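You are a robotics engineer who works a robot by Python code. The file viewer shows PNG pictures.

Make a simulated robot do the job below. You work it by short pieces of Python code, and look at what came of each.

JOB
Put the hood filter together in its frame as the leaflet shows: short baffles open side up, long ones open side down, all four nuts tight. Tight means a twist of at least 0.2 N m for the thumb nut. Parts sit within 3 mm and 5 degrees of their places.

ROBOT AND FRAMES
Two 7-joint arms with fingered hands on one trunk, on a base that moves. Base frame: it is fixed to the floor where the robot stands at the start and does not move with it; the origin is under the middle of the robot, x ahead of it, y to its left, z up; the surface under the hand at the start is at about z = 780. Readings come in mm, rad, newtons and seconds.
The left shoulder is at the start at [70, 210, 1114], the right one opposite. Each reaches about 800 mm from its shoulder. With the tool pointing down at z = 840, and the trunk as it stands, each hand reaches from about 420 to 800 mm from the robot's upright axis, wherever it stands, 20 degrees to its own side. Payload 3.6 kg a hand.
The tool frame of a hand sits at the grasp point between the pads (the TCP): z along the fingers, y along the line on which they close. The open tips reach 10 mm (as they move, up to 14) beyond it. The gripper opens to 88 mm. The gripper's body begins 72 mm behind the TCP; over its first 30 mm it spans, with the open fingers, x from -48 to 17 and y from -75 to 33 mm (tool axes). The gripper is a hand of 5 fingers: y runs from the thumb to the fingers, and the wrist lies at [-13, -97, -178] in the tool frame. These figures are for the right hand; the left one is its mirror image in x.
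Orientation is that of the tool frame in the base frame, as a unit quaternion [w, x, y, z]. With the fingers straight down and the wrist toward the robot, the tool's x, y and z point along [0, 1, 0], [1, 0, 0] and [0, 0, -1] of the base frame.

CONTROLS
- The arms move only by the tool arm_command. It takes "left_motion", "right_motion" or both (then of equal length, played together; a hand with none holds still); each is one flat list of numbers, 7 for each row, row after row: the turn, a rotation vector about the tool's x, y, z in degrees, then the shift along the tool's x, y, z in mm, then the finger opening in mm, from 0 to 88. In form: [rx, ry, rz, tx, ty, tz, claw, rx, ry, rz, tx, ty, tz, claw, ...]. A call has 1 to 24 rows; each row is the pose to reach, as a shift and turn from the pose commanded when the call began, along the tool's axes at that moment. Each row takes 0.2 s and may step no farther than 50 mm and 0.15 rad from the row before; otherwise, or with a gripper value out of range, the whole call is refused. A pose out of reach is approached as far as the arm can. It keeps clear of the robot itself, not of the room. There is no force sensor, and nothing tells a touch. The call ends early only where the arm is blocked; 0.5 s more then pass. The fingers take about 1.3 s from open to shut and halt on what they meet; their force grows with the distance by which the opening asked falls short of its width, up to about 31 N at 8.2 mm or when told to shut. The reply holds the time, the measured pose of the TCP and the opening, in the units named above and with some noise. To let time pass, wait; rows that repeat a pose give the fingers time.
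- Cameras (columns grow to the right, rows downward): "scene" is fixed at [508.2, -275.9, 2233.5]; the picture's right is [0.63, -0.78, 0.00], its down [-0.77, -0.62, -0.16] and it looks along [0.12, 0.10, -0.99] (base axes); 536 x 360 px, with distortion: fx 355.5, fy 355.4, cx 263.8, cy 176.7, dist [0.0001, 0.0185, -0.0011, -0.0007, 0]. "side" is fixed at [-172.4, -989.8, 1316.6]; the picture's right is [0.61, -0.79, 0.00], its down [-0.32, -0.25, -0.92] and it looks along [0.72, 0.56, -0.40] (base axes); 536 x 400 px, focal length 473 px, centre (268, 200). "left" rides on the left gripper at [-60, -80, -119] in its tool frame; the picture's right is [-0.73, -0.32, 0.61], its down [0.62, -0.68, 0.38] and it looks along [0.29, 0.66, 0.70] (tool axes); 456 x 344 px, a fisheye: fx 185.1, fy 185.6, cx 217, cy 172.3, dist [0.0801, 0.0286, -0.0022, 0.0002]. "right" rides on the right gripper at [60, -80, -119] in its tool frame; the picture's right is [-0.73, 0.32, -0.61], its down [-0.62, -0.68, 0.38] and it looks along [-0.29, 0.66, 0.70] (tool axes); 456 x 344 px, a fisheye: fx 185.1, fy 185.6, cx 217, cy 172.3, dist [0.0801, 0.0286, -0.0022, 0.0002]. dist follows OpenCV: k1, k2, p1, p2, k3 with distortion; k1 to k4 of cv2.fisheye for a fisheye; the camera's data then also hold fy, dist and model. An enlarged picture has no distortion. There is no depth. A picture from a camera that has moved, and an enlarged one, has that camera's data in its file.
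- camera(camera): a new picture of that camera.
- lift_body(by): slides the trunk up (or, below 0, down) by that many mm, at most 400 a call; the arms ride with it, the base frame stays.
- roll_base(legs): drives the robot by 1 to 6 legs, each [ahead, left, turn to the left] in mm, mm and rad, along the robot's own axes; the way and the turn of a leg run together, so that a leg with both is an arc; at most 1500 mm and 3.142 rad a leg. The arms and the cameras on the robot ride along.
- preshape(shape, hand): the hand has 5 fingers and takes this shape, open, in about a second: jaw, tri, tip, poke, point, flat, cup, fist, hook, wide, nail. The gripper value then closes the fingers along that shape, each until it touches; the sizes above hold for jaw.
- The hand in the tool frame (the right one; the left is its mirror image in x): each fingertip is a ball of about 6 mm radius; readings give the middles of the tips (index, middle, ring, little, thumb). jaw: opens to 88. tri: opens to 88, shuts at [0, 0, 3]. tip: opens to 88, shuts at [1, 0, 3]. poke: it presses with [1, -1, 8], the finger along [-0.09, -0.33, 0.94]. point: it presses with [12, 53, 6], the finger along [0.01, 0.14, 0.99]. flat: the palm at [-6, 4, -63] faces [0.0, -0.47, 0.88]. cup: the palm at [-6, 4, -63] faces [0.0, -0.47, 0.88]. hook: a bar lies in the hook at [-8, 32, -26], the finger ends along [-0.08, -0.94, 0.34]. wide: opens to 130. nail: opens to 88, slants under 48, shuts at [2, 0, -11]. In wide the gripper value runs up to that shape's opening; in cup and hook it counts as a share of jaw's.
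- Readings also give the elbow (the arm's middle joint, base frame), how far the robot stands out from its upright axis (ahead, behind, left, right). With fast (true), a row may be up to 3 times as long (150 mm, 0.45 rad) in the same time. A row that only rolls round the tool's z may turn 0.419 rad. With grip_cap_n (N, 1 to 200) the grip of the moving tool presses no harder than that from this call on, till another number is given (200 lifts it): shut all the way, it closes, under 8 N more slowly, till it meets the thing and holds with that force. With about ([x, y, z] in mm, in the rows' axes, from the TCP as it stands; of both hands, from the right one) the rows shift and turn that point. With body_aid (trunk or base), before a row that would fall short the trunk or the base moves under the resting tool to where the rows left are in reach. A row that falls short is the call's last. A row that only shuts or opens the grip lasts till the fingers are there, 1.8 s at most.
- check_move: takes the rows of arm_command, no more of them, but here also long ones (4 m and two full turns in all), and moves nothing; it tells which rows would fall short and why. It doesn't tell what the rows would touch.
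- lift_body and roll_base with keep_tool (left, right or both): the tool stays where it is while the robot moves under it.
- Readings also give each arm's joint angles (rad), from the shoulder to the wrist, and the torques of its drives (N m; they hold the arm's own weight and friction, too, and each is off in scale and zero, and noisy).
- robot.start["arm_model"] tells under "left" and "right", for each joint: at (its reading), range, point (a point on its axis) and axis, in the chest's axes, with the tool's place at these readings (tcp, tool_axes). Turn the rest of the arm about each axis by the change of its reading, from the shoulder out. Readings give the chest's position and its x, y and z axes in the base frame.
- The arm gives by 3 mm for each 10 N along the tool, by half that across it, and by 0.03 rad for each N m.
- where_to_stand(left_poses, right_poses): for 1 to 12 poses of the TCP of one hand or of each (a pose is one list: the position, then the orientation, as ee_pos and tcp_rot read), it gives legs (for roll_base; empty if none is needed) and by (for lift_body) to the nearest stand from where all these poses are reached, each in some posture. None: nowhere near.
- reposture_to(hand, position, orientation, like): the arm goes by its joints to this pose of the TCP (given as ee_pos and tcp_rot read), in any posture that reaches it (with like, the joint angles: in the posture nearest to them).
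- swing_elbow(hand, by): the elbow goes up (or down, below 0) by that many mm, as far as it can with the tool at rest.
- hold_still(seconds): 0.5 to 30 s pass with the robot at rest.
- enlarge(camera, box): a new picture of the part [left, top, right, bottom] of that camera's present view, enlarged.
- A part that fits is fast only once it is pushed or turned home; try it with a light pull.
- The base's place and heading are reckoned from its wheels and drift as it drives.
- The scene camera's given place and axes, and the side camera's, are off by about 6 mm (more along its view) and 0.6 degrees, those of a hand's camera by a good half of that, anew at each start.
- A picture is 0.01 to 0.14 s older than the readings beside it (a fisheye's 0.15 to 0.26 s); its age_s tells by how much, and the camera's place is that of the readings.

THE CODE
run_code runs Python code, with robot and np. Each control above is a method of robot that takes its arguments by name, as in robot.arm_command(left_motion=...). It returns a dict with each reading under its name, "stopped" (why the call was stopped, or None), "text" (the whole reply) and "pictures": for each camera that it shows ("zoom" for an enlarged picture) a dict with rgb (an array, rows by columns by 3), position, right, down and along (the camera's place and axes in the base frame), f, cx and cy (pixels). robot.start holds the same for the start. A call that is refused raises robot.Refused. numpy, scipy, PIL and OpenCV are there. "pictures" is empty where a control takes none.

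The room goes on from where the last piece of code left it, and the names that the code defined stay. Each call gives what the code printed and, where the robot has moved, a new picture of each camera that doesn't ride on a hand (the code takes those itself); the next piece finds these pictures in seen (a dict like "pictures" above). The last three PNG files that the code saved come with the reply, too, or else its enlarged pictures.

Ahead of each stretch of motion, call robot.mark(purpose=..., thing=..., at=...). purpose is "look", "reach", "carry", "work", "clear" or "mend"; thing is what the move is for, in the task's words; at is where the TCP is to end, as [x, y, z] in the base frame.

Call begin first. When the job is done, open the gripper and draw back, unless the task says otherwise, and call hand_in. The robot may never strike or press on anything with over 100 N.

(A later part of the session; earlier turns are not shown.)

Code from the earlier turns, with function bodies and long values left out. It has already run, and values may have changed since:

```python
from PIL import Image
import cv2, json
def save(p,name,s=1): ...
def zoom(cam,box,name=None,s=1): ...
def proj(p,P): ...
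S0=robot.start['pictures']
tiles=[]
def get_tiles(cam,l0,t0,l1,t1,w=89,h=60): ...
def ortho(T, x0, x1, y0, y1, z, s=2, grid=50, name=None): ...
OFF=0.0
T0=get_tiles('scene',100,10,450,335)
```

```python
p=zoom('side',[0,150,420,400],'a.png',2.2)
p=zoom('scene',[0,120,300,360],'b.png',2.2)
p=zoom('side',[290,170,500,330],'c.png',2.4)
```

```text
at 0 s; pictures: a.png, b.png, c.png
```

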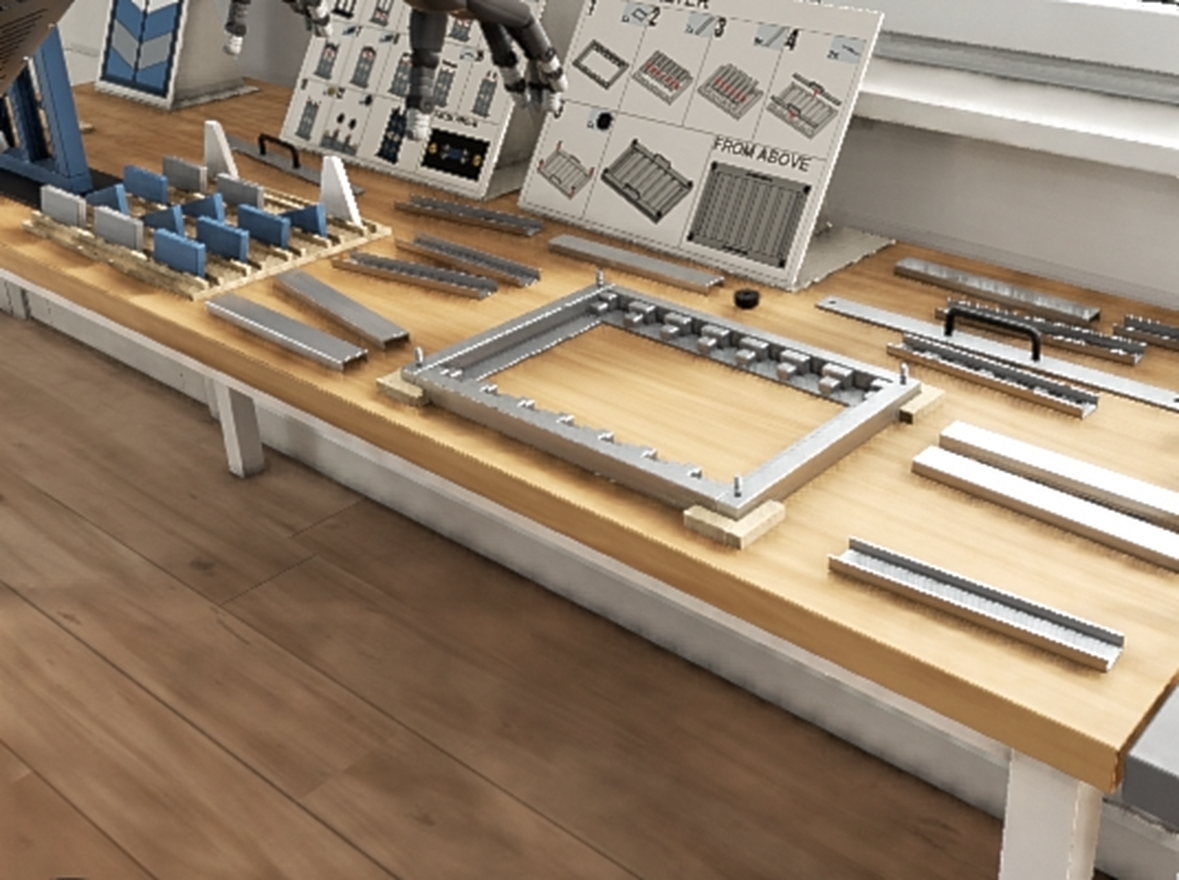

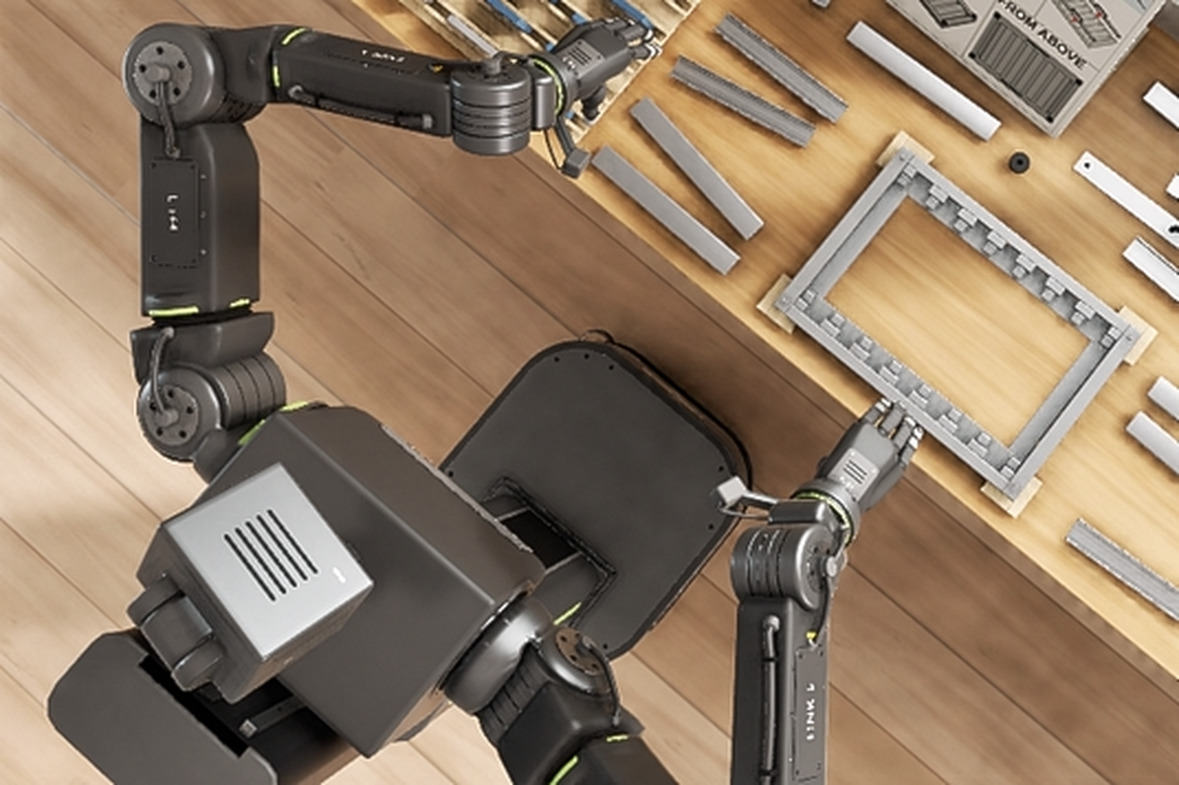

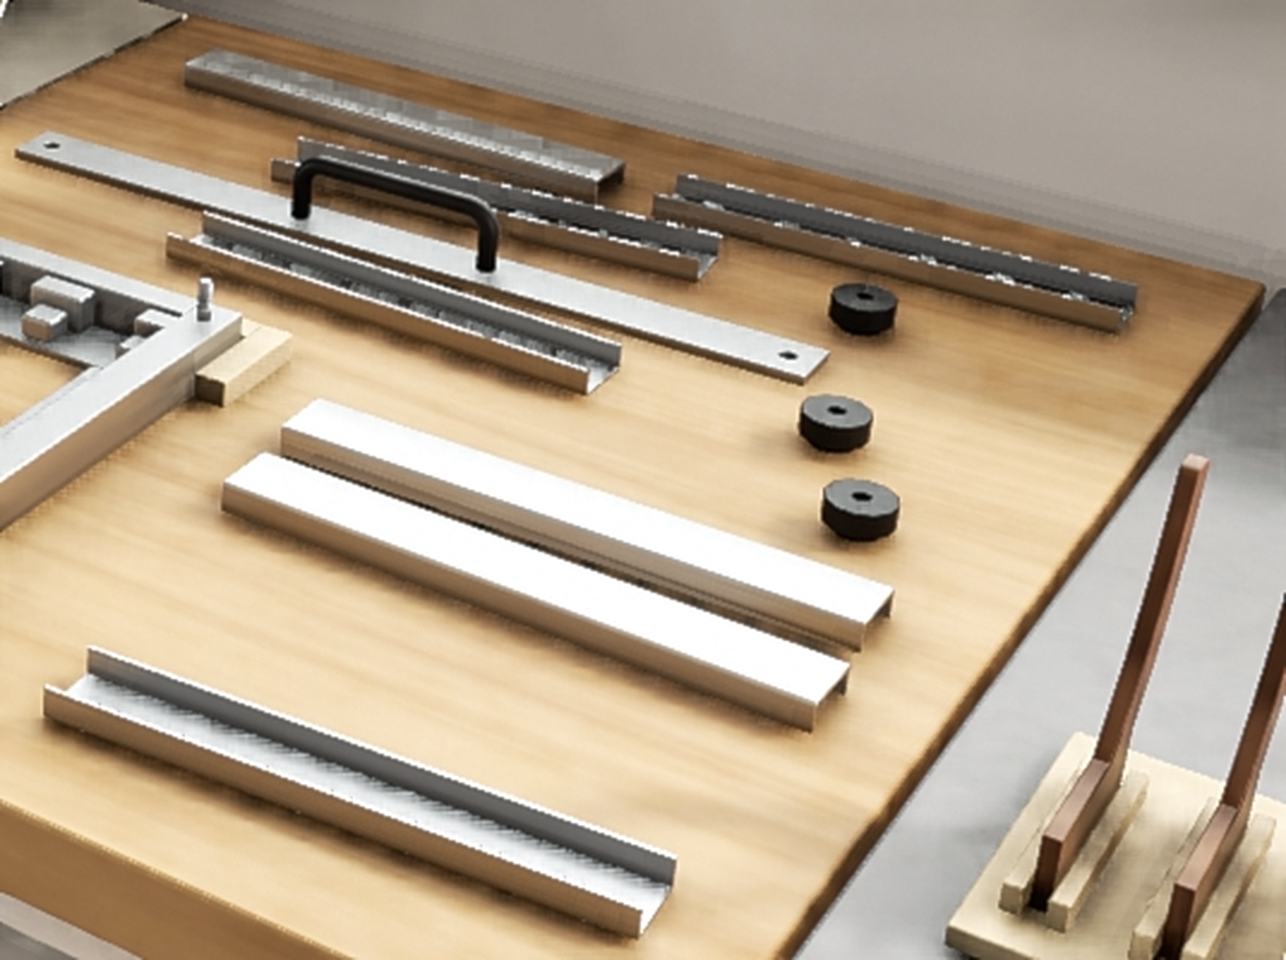

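```python
from scipy.spatial.transform import Rotation as Rot
from scipy.optimize import least_squares
AM=robot.start['arm_model']
def rodr(a,t):
    K=np.array([[0,-a[2],a[1]],[a[2],0,-a[0]],[-a[1],a[0],0]]); return np.eye(3)+np.sin(t)*K+(1-np.cos(t))*K@K
ARM={}
for h in ('left','right'):
    m=AM[h]; ax=np.array(m['axis']); ax/=np.linalg.norm(ax,axis=1)[:,None]
    ARM[h]=dict(at=np.array(m['at']),lo=np.array(m['range'])[:,0],hi=np.array(m['range'])[:,1],pt=np.array(m['point']),ax=ax,tcp=np.array(m['tcp']),R=Rot.from_matrix(np.array(m['tool_axes']).T).as_matrix())
def fk(h,q,full=False):
    A=ARM[h]; R=np.eye(3); t=np.zeros(3); pts=[];axs=[]
    for i in range(7):
        pts.append(R@A['pt'][i]+t); axs.append(R@A['ax'][i])
        Ri=rodr(A['ax'][i],q[i]-A['at'][i]); ti=A['pt'][i]-Ri@A['pt'][i]
        t=R@ti+t; R=R@Ri
    p=R@A['tcp']+t; Rt=R@A['R']
    return (p,Rt,np.array(pts),np.array(axs)) if full else (p,Rt)
def ik(h,p,R,q0,it=60,marg=0.03):
    A=ARM[h]; q=np.array(q0,float); lo=A['lo']+marg; hi=A['hi']-marg; q=np.clip(q,lo,hi)
    for k in range(it):
        pp,RR,pts,axs=fk(h,q,True)
        e=np.r_[(p-pp)/300,Rot.from_matrix(R@RR.T).as_rotvec()]
        if np.linalg.norm(e)<1e-3: return q,True
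        J=np.vstack([np.cross(axs,pp-pts).T/300,axs.T])
        free=np.ones(7,bool)
        for _ in range(3):
            Jf=J*free; dq=Jf.T@np.linalg.solve(Jf@Jf.T+1e-3*np.eye(6),e)
            bad=((q<=lo+1e-9)&(dq<0))|((q>=hi-1e-9)&(dq>0))
            if not (bad&free).any(): break
            free&=~bad
        n=np.abs(dq).max()
        if n>0.3: dq*=0.3/n
        q=np.clip(q+dq,lo,hi)
    return q,False
RD=np.array([[0,1,0],[1,0,0],[0,0,-1.]]).T
def Rz(d): return Rot.from_euler('z',d,degrees=True).as_matrix()
def Rdown(yaw): return Rz(yaw)@RD
for h in ARM:
    A=ARM[h];print(h,np.linalg.norm(np.diff(A['pt'],axis=0),axis=1), A['R'].T@(A['pt'][5]-A['tcp']),A['R'].T@(A['pt'][6]-A['tcp']),A['R'].T@A['ax'][6])
import time
t=time.time()
seeds={'left':[ARM['left']['at'],ARM['right']['at']],'right':[ARM['right']['at'],ARM['left']['at']]}
def reach(h,rel,yaw,zc=1114,z=790):
    for s in seeds[h]:
        q,ok=ik(h,np.array([rel[0],rel[1],z-zc]),Rdown(yaw),s)
        if ok: return q
    return None
for zc in (1114,1030):
  for yaw in (0,90):
    print('right zc',zc,'yaw',yaw)
    ys=range(300,-651,-50)
    print('     '+''.join('%5d'%y for y in ys))
    for x in range(850,199,-50):
        print('%5d'%x+''.join('    '+('#' if reach('right',(x,y),yaw,zc) is not None else '.') for y in ys))
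print(time.time()-t)
```

```text
left [ 67.9         92.03151634 216.72817076  97.656285   198.03580484
  55.04043968] [  12.60824375  -96.84525583 -177.90252559] [  12.59708675  -63.77931017 -133.9014675 ] [ 4.11093147e-06 -6.01782730e-01 -7.98659843e-01]
right [ 67.9         92.0473791  216.70083064  97.68362196 197.98436807
  55.02117774] [ -12.64357668  -96.91499074 -177.81699733] [ -12.63374302  -63.75971077 -133.90734789] [-2.10403938e-05  6.01870384e-01  7.98593789e-01]
right zc 1114 yaw 0
       300  250  200  150  100   50    0  -50 -100 -150 -200 -250 -300 -350 -400 -450 -500 -550 -600 -650
  850    .    .    .    .    .    .    .    .    .    .    .    .    .    .    .    .    .    .    .    .
  800    .    .    .    .    .    .    .    .    .    .    .    .    .    .    .    .    .    .    .    .
  750    .    .    .    .    .    .    .    .    .    .    .    .    .    .    .    .    .    .    .    .
  700    .    .    .    .    .    .    #    #    #    #    #    #    #    #    #    .    .    .    .    .
  650    .    .    .    .    #    #    #    #    #    #    #    #    #    #    #    #    #    .    .    .
  600    .    .    .    #    #    #    #    #    #    #    #    #    #    #    #    #    #    #    .    .
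  550    .    .    #    #    #    #    #    #    #    #    #    #    #    #    #    #    #    #    #    .
  500    .    .    #    #    #    #    #    #    #    #    #    #    #    #    #    #    #    #    #    #
  450    .    .    #    #    #    #    #    #    #    #    #    #    #    #    #    #    #    #    #    #
  400    .    .    #    #    #    #    #    #    #    #    #    #    #    #    #    #    #    #    #    #
  350    .    .    .    #    #    #    #    #    #    .    .    .    #    #    #    #    #    #    #    #
  300    .    .    .    .    #    #    #    .    .    .    .    .    .    #    #    #    #    #    #    #
  250    .    .    .    .    .    .    .    .    .    .    .    .    .    .    #    #    #    #    #    #
  200    .    .    .    .    .    .    .    .    .    .    .    .    .    .    #    #    #    #    #    #
right zc 1114 yaw 90
       300  250  200  150  100   50    0  -50 -100 -150 -200 -250 -300 -350 -400 -450 -500 -550 -600 -650
  850    .    .    .    .    .    .    .    .    .    .    .    .    .    .    .    .    .    .    .    .
  800    .    .    .    .    .    .    .    .    .    .    .    .    .    .    .    .    .    .    .    .
  750    .    .    .    .    .    .    .    .    .    .    .    .    .    .    .    .    .    .    .    .
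  700    .    .    .    .    .    .    .    .    .    .    .    .    .    .    .    .    .    .    .    .
  650    .    .    .    .    .    .    .    .    .    .    .    .    .    .    .    .    .    .    .    .
  600    .    .    .    .    .    #    #    #    #    #    #    #    #    .    .    .    .    .    .    .
  550    .    .    .    #    #    #    #    #    #    #    #    #    #    #    .    .    .    .    .    .
  500    .    .    #    #    #    #    #    #    #    #    #    #    #    #    #    #    .    .    .    .
  450    .    #    #    #    #    #    #    #    #    #    #    #    #    #    #    #    #    .    .    .
  400    #    #    #    #    #    #    #    #    #    #    #    #    #    #    #    #    #    .    .    .
  350    #    #    #    #    #    #    #    #    #    #    #    #    #    #    #    #    #    #    .    .
  300    #    #    #    #    #    #    #    #    #    #    #    #    #    #    #    #    #    #    .    .
  250    #    #    #    #    #    #    #    #    .    .    #    #    #    #    #    #    #    #    #    .
  200    #    #    #    #    #    #    .    .    .    .    .    .    #    #    #    #    #    #    #    .
right zc 1030 yaw 0
       300  250  200  150  100   50    0  -50 -100 -150 -200 -250 -300 -350 -400 -450 -500 -550 -600 -650
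  850    .    .    .    .    .    .    .    .    .    .    .    .    .    .    .    .    .    .    .    .
  800    .    .    .    .    .    .    .    .    .    .    .    .    .    .    .    .    .    .    .    .
  750    .    .    .    .    .    .    .    .    #    #    #    #    #    .    .    .    .    .    .    .
  700    .    .    .    .    .    #    #    #    #    #    #    #    #    #    #    #    .    .    .    .
  650    .    .    .    .    #    #    #    #    #    #    #    #    #    #    #    #    #    .    .    .
  600    .    .    .    #    #    #    #    #    #    #    #    #    #    #    #    #    #    #    #    .
  550    .    .    #    #    #    #    #    #    #    #    #    #    #    #    #    #    #    #    #    #
  500    .    .    #    #    #    #    #    #    #    #    #    #    #    #    #    #    #    #    #    #
  450    .    .    #    #    #    #    #    #    #    #    #    #    #    #    #    #    #    #    #    #
  400    .    .    #    #    #    #    #    #    #    .    .    #    #    #    #    #    #    #    #    #
  350    .    .    .    #    #    #    #    .    .    .    .    .    .    #    #    #    #    #    #    #
  300    .    .    .    .    #    #    .    .    .    .    .    .    .    .    #    #    #    #    #    #
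  250    .    .    .    .    .    #    .    .    .    .    .    .    .    .    .    #    #    #    #    #
  200    .    .    .    .    .    .    .    .    .    .    .    .    .    .    .    #    #    #    #    #
right zc 1030 yaw 90
       300  250  200  150  100   50    0  -50 -100 -150 -200 -250 -300 -350 -400 -450 -500 -550 -600 -650
  850    .    .    .    .    .    .    .    .    .    .    .    .    .    .    .    .    .    .    .    .
  800    .    .    .    .    .    .    .    .    .    .    .    .    .    .    .    .    .    .    .    .
  750    .    .    .    .    .    .    .    .    .    .    .    .    .    .    .    .    .    .    .    .
  700    .    .    .    .    .    .    .    .    .    .    .    .    .    .    .    .    .    .    .    .
  650    .    .    .    .    .    .    .    .    #    #    .    .    .    .    .    .    .    .    .    .
  600    .    .    .    .    #    #    #    #    #    #    #    #    #    .    .    .    .    .    .    .
  550    .    .    #    #    #    #    #    #    #    #    #    #    #    #    .    .    .    .    .    .
  500    .    #    #    #    #    #    #    #    #    #    #    #    #    #    #    .    .    .    .    .
  450    .    #    #    #    #    #    #    #    #    #    #    #    #    #    #    #    .    .    .    .
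  400    #    #    #    #    #    #    #    #    #    #    #    #    #    #    #    #    .    .    .    .
  350    #    #    #    #    #    #    #    #    #    #    #    #    #    #    #    #    #    .    .    .
  300    #    #    #    #    #    #    #    #    #    #    #    #    #    #    #    #    #    #    .    .
  250    #    #    #    #    #    #    .    .    .    .    .    .    #    #    #    #    #    #    .    .
  200    .    #    #    #    #    .    .    .    .    .    .    .    .    #    #    #    #    #    .    .
72.35578775405884
at 0 s; pictures: none, as the robot has not moved
```

```python
def quat(R): q=Rot.from_matrix(R).as_quat(); return [float(q[3]),float(q[0]),float(q[1]),float(q[2])]
def mat(q): return Rot.from_quat([q[1],q[2],q[3],q[0]]).as_matrix()
def pose(x,y,z,yaw): return [float(x),float(y),float(z)]+quat(Rdown(yaw))
def wts(**k):
    try:
        r=robot.where_to_stand(**k); print(r['text'][:400])
    except Exception as e: print('ERR',e)
wts(right_poses=[pose(975,-644,790,0),pose(973,-409,790,0),pose(595,-425,795,90),pose(595,-149,795,90)])
wts(right_poses=[pose(975,-644,790,0),pose(973,-409,790,0),pose(595,-425,795,90),pose(493,-650,790,0)],left_poses=[pose(800,193,790,0),pose(470,81,790,0),pose(595,-149,795,-90)])
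wts(right_poses=[pose(975,-644,790,0)])
wts(left_poses=[pose(790,560,820,0)])
wts(left_poses=[pose(790,560,820,0),pose(480,-287,840,0)])
wts(left_poses=[pose(790,560,820,0),pose(710,-287,840,0)])
Tb=get_tiles('scene',20,150,260,360,w=179,h=120)
ortho(Tb,-350,700,-600,600,250,s=0.6,grid=100,name='a.png');ortho(Tb,-350,700,-600,600,1114,s=0.6,grid=100,name='b.png');
```

```text
legs: [[450.0, -225.0, 0.0]]
by: 100.0
legs: [[450.0, -225.0, 0.0]]
by: 100.0
legs: [[375.0, -300.0, 0.0]]
by: 0.0
legs: [[225.0, 150.0, 0.0]]
by: 0.0
legs: [[225.0, 150.0, 0.0], [0.0, 0.0, -1.047]]
by: 0.0
legs: [[300.0, 0.0, 0.0], [0.0, 0.0, -0.524]]
by: -100.0
at 0 s; pictures: scene, side, a.png, b.png
```

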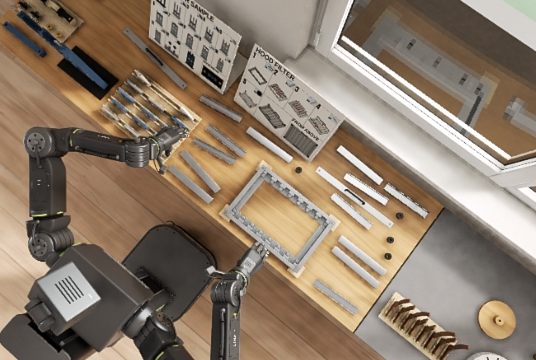

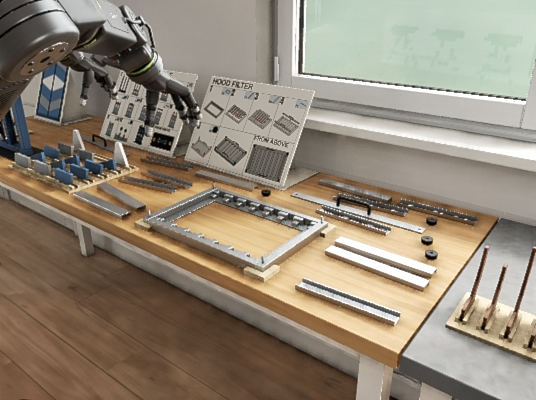

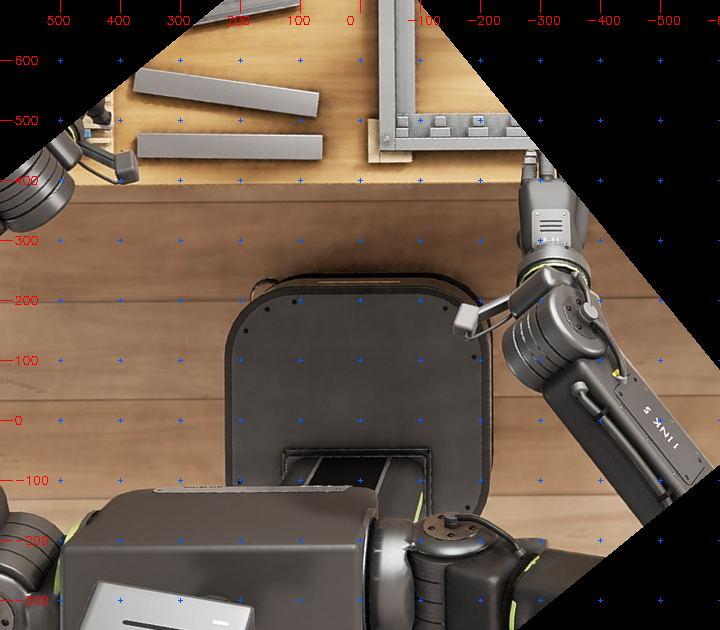

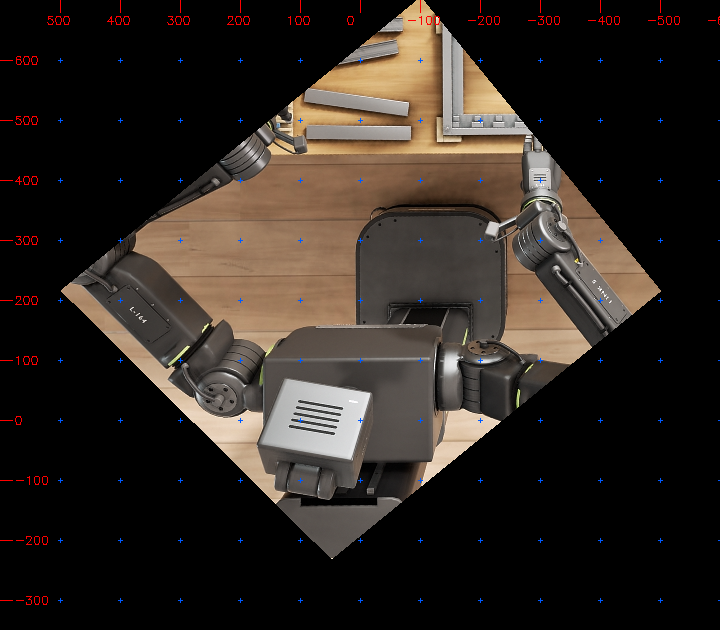

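```python
SZ={'scene':(536,360),'side':(536,400),'left':(456,344),'right':(456,344)}
def unproj(p,uv):
    u,v=uv; a=(u-p['cx'])/p['f']; b=(v-p['cy'])/p.get('fy',p['f'])
    if 'fish' in str(p.get('model')):
        td=np.hypot(a,b); th=td; k=p['dist']
        for _ in range(20): th=td/(1+k[0]*th**2+k[1]*th**4+k[2]*th**6+k[3]*th**8)
        s=np.sin(th)/max(td,1e-9); d=p['right']*a*s+p['down']*b*s+p['along']*np.cos(th)
    else: d=p['right']*a+p['down']*b+p['along']
    return d/np.linalg.norm(d)
def onz(p,uv,z):
    d=unproj(p,uv); return p['position']+d*(z-p['position'][2])/d[2]
def zoom_at(cam,P,full,mag=6):
    W,H=SZ[cam]; u,v=proj(full,P); w=int(np.ceil(W/mag)); h=int(np.ceil(H/mag))
    l=int(np.clip(u-w/2,0,W-w)); t=int(np.clip(v-h/2,0,H-h))
    return zoom(cam,[l,t,l+w,t+h])
def patch(p,uv,half=30,s=4,label='',marks=()):
    u0=int(round(uv[0]))-half; v0=int(round(uv[1]))-half
    M=np.array([[s,0,-u0*s],[0,s,-v0*s]],float)   # patch px = s*(px-u0)
    im=cv2.warpAffine(p['rgb'],M,(2*half*s,2*half*s),flags=cv2.INTER_CUBIC)
    for m in marks:
        cv2.drawMarker(im,(int(round((m[0]-u0)*s)),int(round((m[1]-v0)*s))),(255,0,0),0,7,1)
    cv2.putText(im,label,(3,12),0,0.45,(0,0,255),1)
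    return im,(u0,v0,s)
def montage(ims,nc,name):
    h,w=ims[0].shape[:2]; nr=(len(ims)+nc-1)//nc; out=np.zeros((nr*h,nc*w,3),np.uint8)
    for i,im in enumerate(ims): out[i//nc*h:i//nc*h+h,i%nc*w:i%nc*w+w]=im
    Image.fromarray(out).save(name)
class Pick:
    def __init__(s,items,nc,name,half=25,sc=4):
        s.items=items;s.nc=nc;s.w=2*half*sc; ims=[];s.meta=[]
        for it in items:
            lab,p,uv=it[:3]
            im,m=patch(p,uv,half,sc,lab,it[3] if len(it)>3 else ()); ims.append(im); s.meta.append(m)
        montage(ims,nc,name)
    def get(s,X,Y):
        i=int(Y//s.w)*s.nc+int(X//s.w); u0,v0,sc=s.meta[i]
        return s.items[i][0],s.items[i][1],np.array([u0+(X%s.w)/sc,v0+(Y%s.w)/sc])
F={'stFL':(708,-108,816),'stFR':(709,-465,816),'stNL':(479,-109,816),'stNR':(481,-467,816),
   'N1':(798,-226,794),'N2':(908,-660,794),'N3':(806,-687,794),'N4':(749,-718,794),'B1L':(851,-294,784),'B1R':(857,-649,784),
   'cFL':(721,-99,802),'cFR':(723,-474,802),'cNL':(466,-100,802),'cNR':(468,-475,802),'B2R':(774,386,784),
   'wFL':(676,-142.5,783),'wFR':(678,-432,783),'B2L':(809,741,784)}
PK={}
for cam,nm in (('scene','a.png'),('side','b.png')):
    items=[]
    for k,P in F.items():
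        p=zoom_at(cam,P,S0[cam]); items.append((k,p,proj(p,P)))
    PK[cam]=Pick(items,6,nm,half=25 if cam=='scene' else 50,sc=4 if cam=='scene' else 2)
```

```text
at 0 s; pictures: a.png, b.png
```

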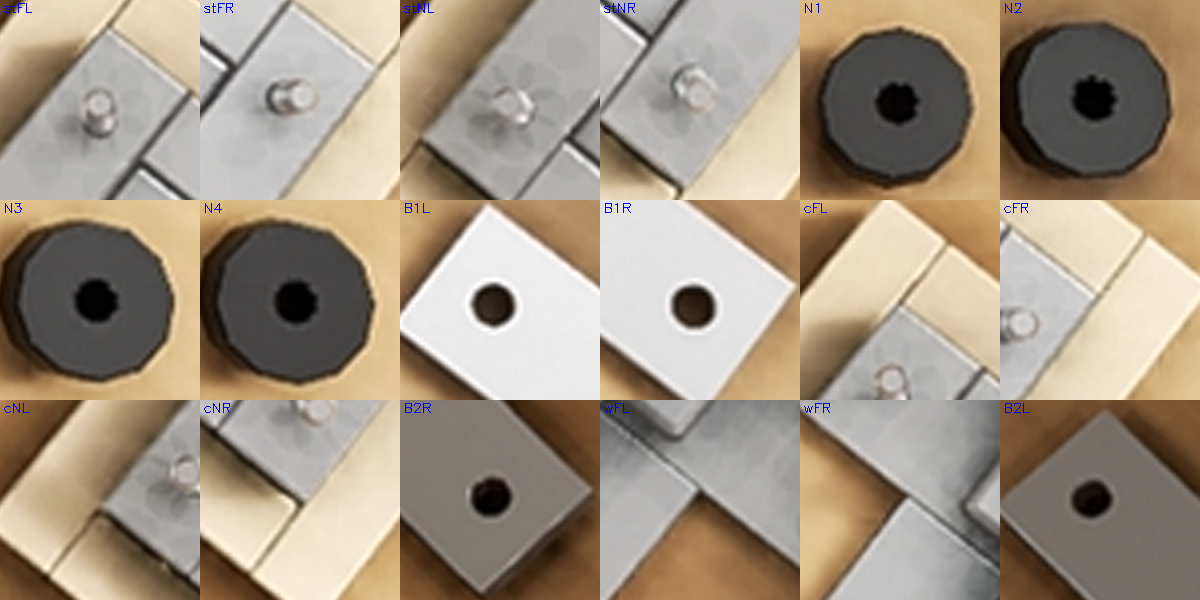

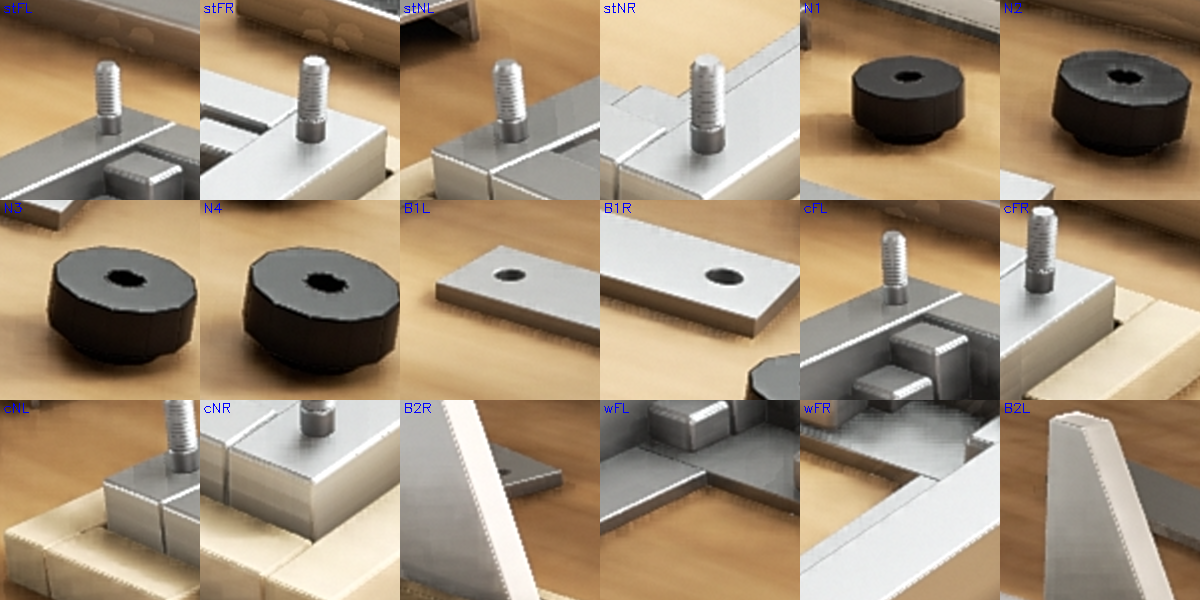

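```python
OBS=[]  # (cam,name,pic,uv)
def addobs(cam,pk,pts):
    for X,Y in pts:
        k,p,uv=pk.get(X,Y); OBS.append((cam,k,p,uv))
addobs('scene',PK['scene'],[(98.5,103),(301,95),(510,104),(698,95),(897,104),(1094,99),(96,301),(296,301),(493,304.5),(693,305.5),(902,305),(1095,294),(103,509),(304,502),(490,497),(700,491),(905,498),(1091,498)])
addobs('side',PK['side'],[(108,63),(314.5,59),(508,62),(707.5,60),(908.5,76),(1123,76),(124,278),(323,282.5),(509.5,274.5),(723,276),(1115,281),(105,482),(312,508),(706,473),(922,476)])
for cam,nm,ks in (('right','a.png',['stFL','stFR','stNL','N1','B1L','cNL','wFL','wFR','cFL']),('left','b.png',['stFL','stNL','N1','B1L','cNL','wFL','cFL'])):
    items=[]
    for k in ks:
        P=F[k]; p=zoom_at(cam,P,S0[cam]); items.append((k,p,proj(p,P)))
    print({a:b for a,b in p.items() if a!='rgb'},p['rgb'].shape)
    PK[cam]=Pick(items,5,nm,half=40,sc=3)
```

```text
{'position': array([ 338.7, -231. , 1188.4]), 'right': array([ 0.3238, -0.7257,  0.6071]), 'down': array([-0.682 , -0.6238, -0.3817]), 'along': array([ 0.6557, -0.2904, -0.6969]), 'f': 877.1, 'cx': 630.3, 'cy': 606.2, 'age_s': 0.183} (456, 456, 3)
{'position': array([ 471.7,   78.1, 1165.5]), 'right': array([-0.3228, -0.727 , -0.606 ]), 'down': array([-0.6822,  0.6226, -0.3834]), 'along': array([ 0.656 ,  0.2897, -0.6969]), 'f': 717.8, 'cx': -328.6, 'cy': 529.5, 'age_s': 0.203} (456, 456, 3)
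at 0 s; pictures: a.png, b.png
```

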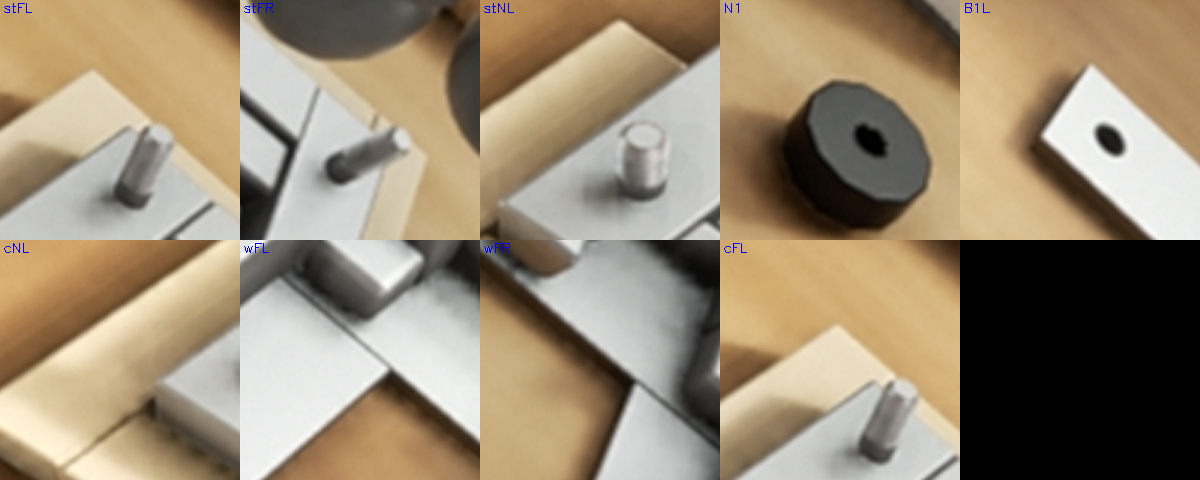

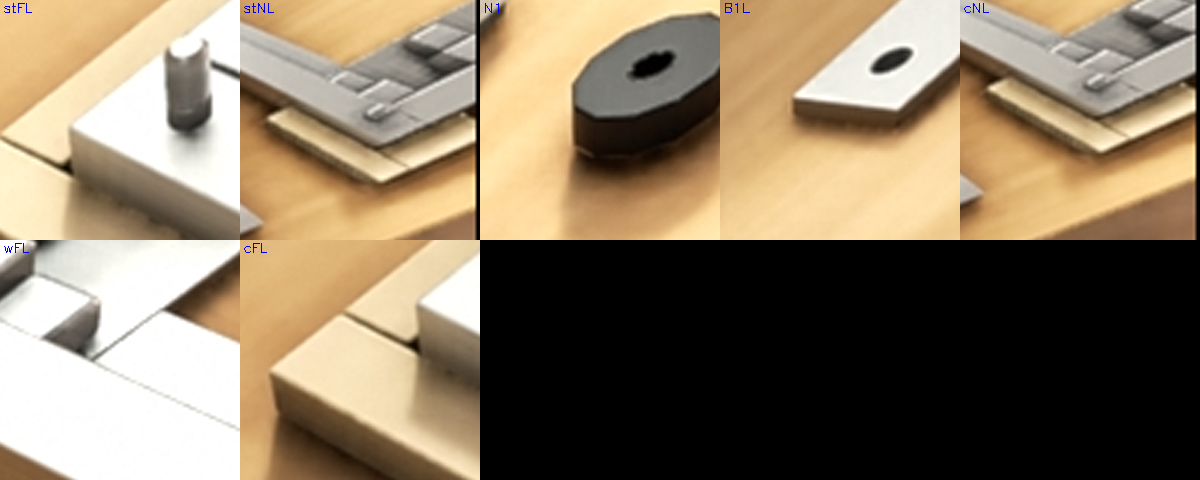

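```python
addobs('right',PK['right'],[(160,133),(401,140),(646,135),(871,140),(1110,140),(156,384),(390,370),(636,382),(874,381)])
addobs('left',PK['left'],[(186,47),(651,64),(891,60),(165,310),(418,304)])
def state():
    r=robot.camera(camera='scene'); return r
r=state(); print(r.keys())
def avg_state(n=8):
    rs=[robot.camera(camera='side') for _ in range(n)]
    return rs
print(r['text'])
def tips(r,h):
    return np.array(r[h+'_ee_pos'])+np.array(r[h+'_fingertips'])@mat(r[h+'_tcp_rot']).T
st=robot.start
items=[]
for h in ('right','left'):
    tp=tips(st,h)
    for cam in ('side','scene',h):
        for i in (0,4):
            p=zoom_at(cam,tp[i],S0[cam],mag=6 if cam!=h else 3); items.append((f'{cam} {h} {i}',p,proj(p,tp[i]),[proj(p,t) for t in tp]))
PK['tips']=Pick(items,4,'a.png',half=75,sc=2)
```

```text
dict_keys(['stopped', 'text', 'taken', 'pictures'])
taken
at 0 s; pictures: a.png
```

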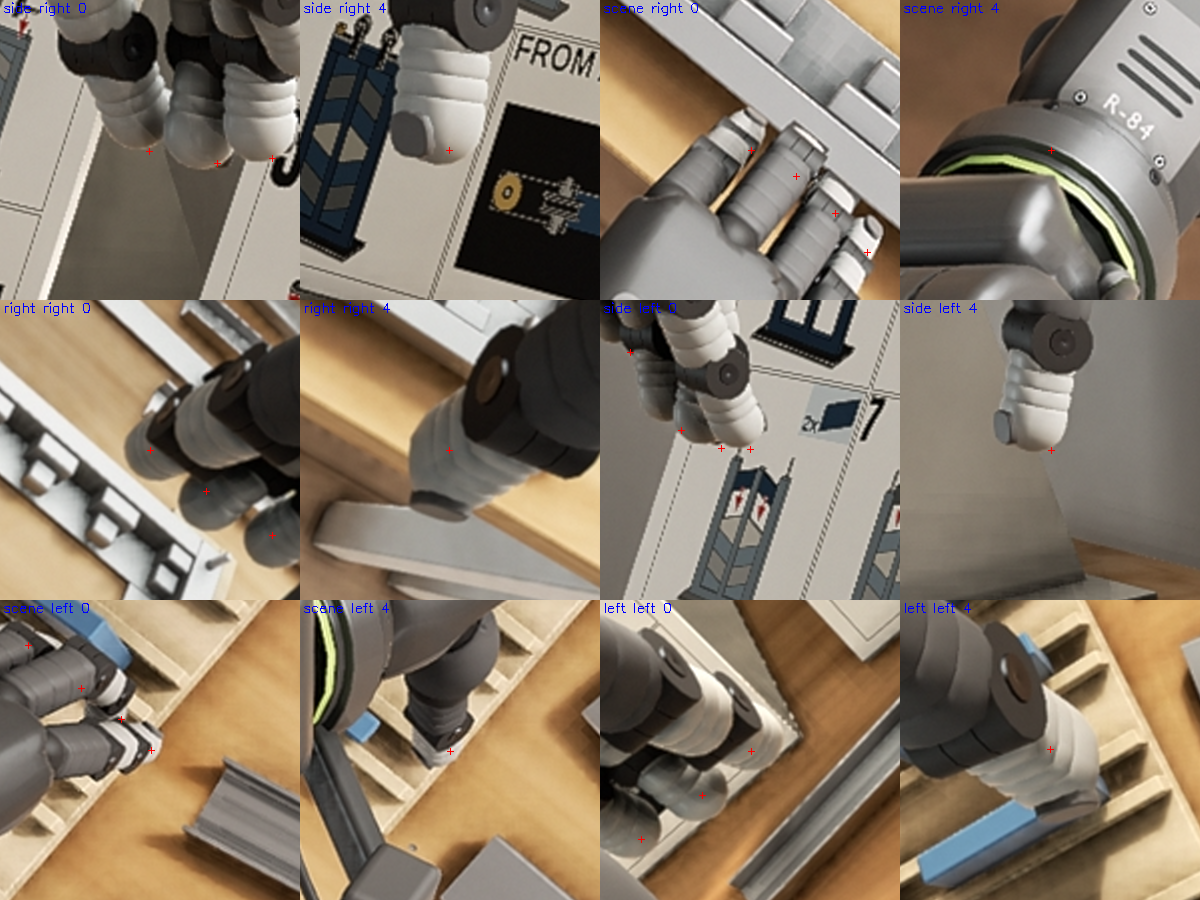

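```python
TIPOBS=[]
def addtip(h,i,X,Y,sig,pk=PK['tips'],st=st):
    k,p,uv=pk.get(X,Y); TIPOBS.append((k.split()[0],tips(st,h)[i],p,uv,sig))
for a in [('right',0,134,123,.7),('right',1,197,139,.7),('right',2,259,134,.7),('right',4,436,133,.7),('left',0,735,425,.7),('left',4,1039,425,.7),
          ('right',0,152,452,.8),('right',1,207,501,.8),('right',2,276,536,.8),('right',4,445,478,1),('left',1,692,787,.8),('left',4,1062,773,1),
          ('left',0,146,744,1.5),('left',4,436,752,1.5),('right',0,748,126,1.5),('right',1,802,148,2)]: addtip(*a)
CAL={c:np.zeros(6) for c in SZ}
def corr(p,c):
    B=np.stack([p['right'],p['down'],p['along']],1); B=Rot.from_matrix(B).as_matrix()
    q=dict(p); q['position']=p['position']+B@c[3:]; B2=B@Rot.from_rotvec(c[:3]).as_matrix()
    q['right'],q['down'],q['along']=B2.T; return q
def rayerr(p,uv,P):
    # mm at the point, in picture axes
    d=np.linalg.norm(P-p['position']); e=np.cross(unproj(p,uv),(P-p['position'])); return e
def framepts(f):
    x,y,yaw,zt,hx,hy,sx,sy,zs,wx,wy,zw=f; R=Rz(yaw); c=np.array([x,y,0]); o={}
    for n,(a,b) in dict(FL=(1,1),FR=(1,-1),NL=(-1,1),NR=(-1,-1)).items():
        o['c'+n]=c+R@[a*hx,b*hy,zt]; o['st'+n]=c+R@[a*sx,b*sy,zs]; o['w'+n]=c+R@[a*wx,b*wy,zw]
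    return o
cams=list(SZ); free=['N1','N2','N3','N4','B1L','B1R','B2R','B2L']
def unpack(v):
    C={c:v[6*i:6*i+6] for i,c in enumerate(cams)}; f=v[24:36]; pts=framepts(f); zn,zb=v[36:38]
    for i,k in enumerate(free): pts[k]=np.r_[v[38+2*i:40+2*i],zn if k[0]=='N' else zb]
    return C,f,pts
def res(v):
    C,f,pts=unpack(v); R=[]
    for cam,k,p,uv in OBS: R.append(rayerr(corr(p,C[cam]),uv,pts[k])/0.25)
    for cam,P,p,uv,sig in TIPOBS: R.append(rayerr(corr(p,C[cam]),uv,P)/sig)
    for c in cams:
        s=(np.array([.007]*3+[4,4,8]) if c in('scene','side') else np.array([.005]*3+[2,2,3])); R.append(C[c]/s)
    return np.concatenate(R)
v0=np.r_[np.zeros(24),595,-287,0,802,127,188,114,178,816,83,145,783,794,784,np.array([F[k][:2] for k in free]).ravel()]
sol=least_squares(res,v0,x_scale='jac'); C,f,pts=unpack(sol.x)
np.set_printoptions(precision=2,suppress=True,linewidth=150)
for c in cams: print(c,np.degrees(C[c][:3]),C[c][3:])
print(f,sol.x[36:38]); print({k:pts[k] for k in free})
cov=np.linalg.inv(sol.jac.T@sol.jac); print('sd',np.sqrt(np.diag(cov))[24:38])
print([ (cam,k,round(float(np.linalg.norm(rayerr(corr(p,C[cam]),uv,pts[k]))),2)) for cam,k,p,uv in OBS])
print([ (cam,round(float(np.linalg.norm(rayerr(corr(p,C[cam]),uv,P))),2)) for cam,P,p,uv,s in TIPOBS])
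print(np.linalg.norm(pts['B1L']-pts['B1R']),np.linalg.norm(pts['B2L']-pts['B2R']))
```

```text
scene [0.   0.11 0.21] [ 0.97  3.4  -5.02]
side [-0.45  0.02  0.16] [ 1.   -3.41  1.31]
left [-0.16 -0.02  0.16] [0.5  0.66 5.44]
right [-0.13 -0.08 -0.2 ] [-0.06 -1.44 -0.05]
[ 593.18 -292.75    0.15  801.76  128.09  187.55  113.88  177.92  820.67   83.83  146.05  784.39] [794.92 785.33]
{'N1': array([ 796.74, -231.7 ,  794.92]), 'N2': array([ 905.68, -666.66,  794.92]), 'N3': array([ 803.37, -693.66,  794.92]), 'N4': array([ 746.01, -724.44,  794.92]), 'B1L': array([ 849.15, -299.89,  785.33]), 'B1R': array([ 853.99, -655.86,  785.33]), 'B2R': array([774.77, 382.85, 785.33]), 'B2L': array([811.66, 738.43, 785.33])}
sd [0.55 0.5  0.07 0.7  0.27 0.38 0.24 0.36 0.67 0.25 0.31 0.77 0.8  0.86]
[('scene', 'stFL', 0.35), ('scene', 'stFR', 0.2), ('scene', 'stNL', 0.07), ('scene', 'stNR', 0.32), ('scene', 'N1', 0.12), ('scene', 'N2', 0.12), ('scene', 'N3', 0.1), ('scene', 'N4', 0.14), ('scene', 'B1L', 0.21), ('scene', 'B1R', 0.09), ('scene', 'cFL', 0.4), ('scene', 'cFR', 0.45), ('scene', 'cNL', 0.11), ('scene', 'cNR', 0.43), ('scene', 'B2R', 0.0), ('scene', 'wFL', 0.07), ('scene', 'wFR', 0.27), ('scene', 'B2L', 0.0), ('side', 'stFL', 0.38), ('side', 'stFR', 0.39), ('side', 'stNL', 0.28), ('side', 'stNR', 0.54), ('side', 'N1', 0.37), ('side', 'N2', 0.13), ('side', 'N3', 0.2), ('side', 'N4', 0.21), ('side', 'B1L', 0.22), ('side', 'B1R', 0.2), ('side', 'cFR', 0.44), ('side', 'cNL', 1.21), ('side', 'cNR', 2.22), ('side', 'wFL', 0.47), ('side', 'wFR', 0.4), ('right', 'stFL', 0.34), ('right', 'stFR', 0.32), ('right', 'stNL', 0.24), ('right', 'N1', 0.09), ('right', 'B1L', 0.02), ('right', 'cNL', 0.4), ('right', 'wFL', 0.16), ('right', 'wFR', 0.32), ('right', 'cFL', 0.31), ('left', 'stFL', 0.44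), ('left', 'N1', 0.16), ('left', 'B1L', 0.11), ('left', 'wFL', 0.19), ('left', 'cFL', 0.48)]
[('side', 0.75), ('side', 1.05), ('side', 0.1), ('side', 0.58), ('side', 0.74), ('side', 0.95), ('right', 0.69), ('right', 0.85), ('right', 1.06), ('right', 2.48), ('left', 1.01), ('left', 1.46), ('scene', 1.48), ('scene', 2.7), ('scene', 2.72), ('scene', 5.21)]
355.99863336285676 357.4863546902116
at 0 s; pictures: none, as the robot has not moved
```

```python
CAL=C
FR=dict(x=f[0],y=f[1],yaw=f[2],zt=f[3])
def fw(a,b,z): return np.array([FR['x'],FR['y'],0])+Rz(FR['yaw'])@np.array([a,b,z])
def boxedges(fn,x0,x1,y0,y1,z0,z1,only=None):
    c=lambda i,j,k: fn((x0,x1)[i],(y0,y1)[j],(z0,z1)[k]); E=[]
    for k in ((1,) if only=='top' else (0,1)):
        E+=[(c(0,0,k),c(1,0,k)),(c(1,0,k),c(1,1,k)),(c(1,1,k),c(0,1,k)),(c(0,1,k),c(0,0,k))]
    if only is None: E+=[(c(i,j,0),c(i,j,1)) for i in (0,1) for j in (0,1)]
    return E
def overlay(p,E,s=2,col=(255,0,0),im=None):
    if im is None:
        H,W=p['rgb'].shape[:2]; im=cv2.warpAffine(p['rgb'],np.array([[s,0,0],[0,s,0]],float),(int(W*s),int(H*s)),flags=cv2.INTER_CUBIC)
    for a,b in E:
        P=np.linspace(a,b,12); 
        if (((P-p['position'])@p['along'])<5).any(): continue
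        uv=np.clip(proj(p,P)*s,-1e4,1e4); cv2.polylines(im,[np.round(uv*16).astype(np.int32)],False,col,1,cv2.LINE_AA,4)
    return im
def cz(cam,P,mag=6,full=None):
    p=zoom_at(cam,P,corr(full or S0[cam],CAL[cam]),mag); return corr(p,CAL[cam])
def frame_edges(zt=801.8,zf=784,z1=793,z2=799):
    E=boxedges(fw,-128,128,-188,188,zt-1,zt,'top')+boxedges(fw,-84,84,-146,146,0,zf,'top')+boxedges(fw,-114,114,-169,169,0,zt,'top')
    for i in range(6):
        y=-115+46*i
        for s in (1,-1):
            E+=boxedges(fw,s*101,s*113,y-12,y+12,zf,z2,'top')+boxedges(fw,s*87,s*100,y-7,y+7,zf,z1,'top')
    return E
p=cz('side',fw(100,100,795)); Image.fromarray(overlay(p,frame_edges(),2.4)).save('a.png'); pA=p
p=cz('side',fw(-110,-170,795)); Image.fromarray(overlay(p,frame_edges(),2.4)).save('b.png'); pB=p
```

```text
at 0 s; pictures: a.png, b.png
```

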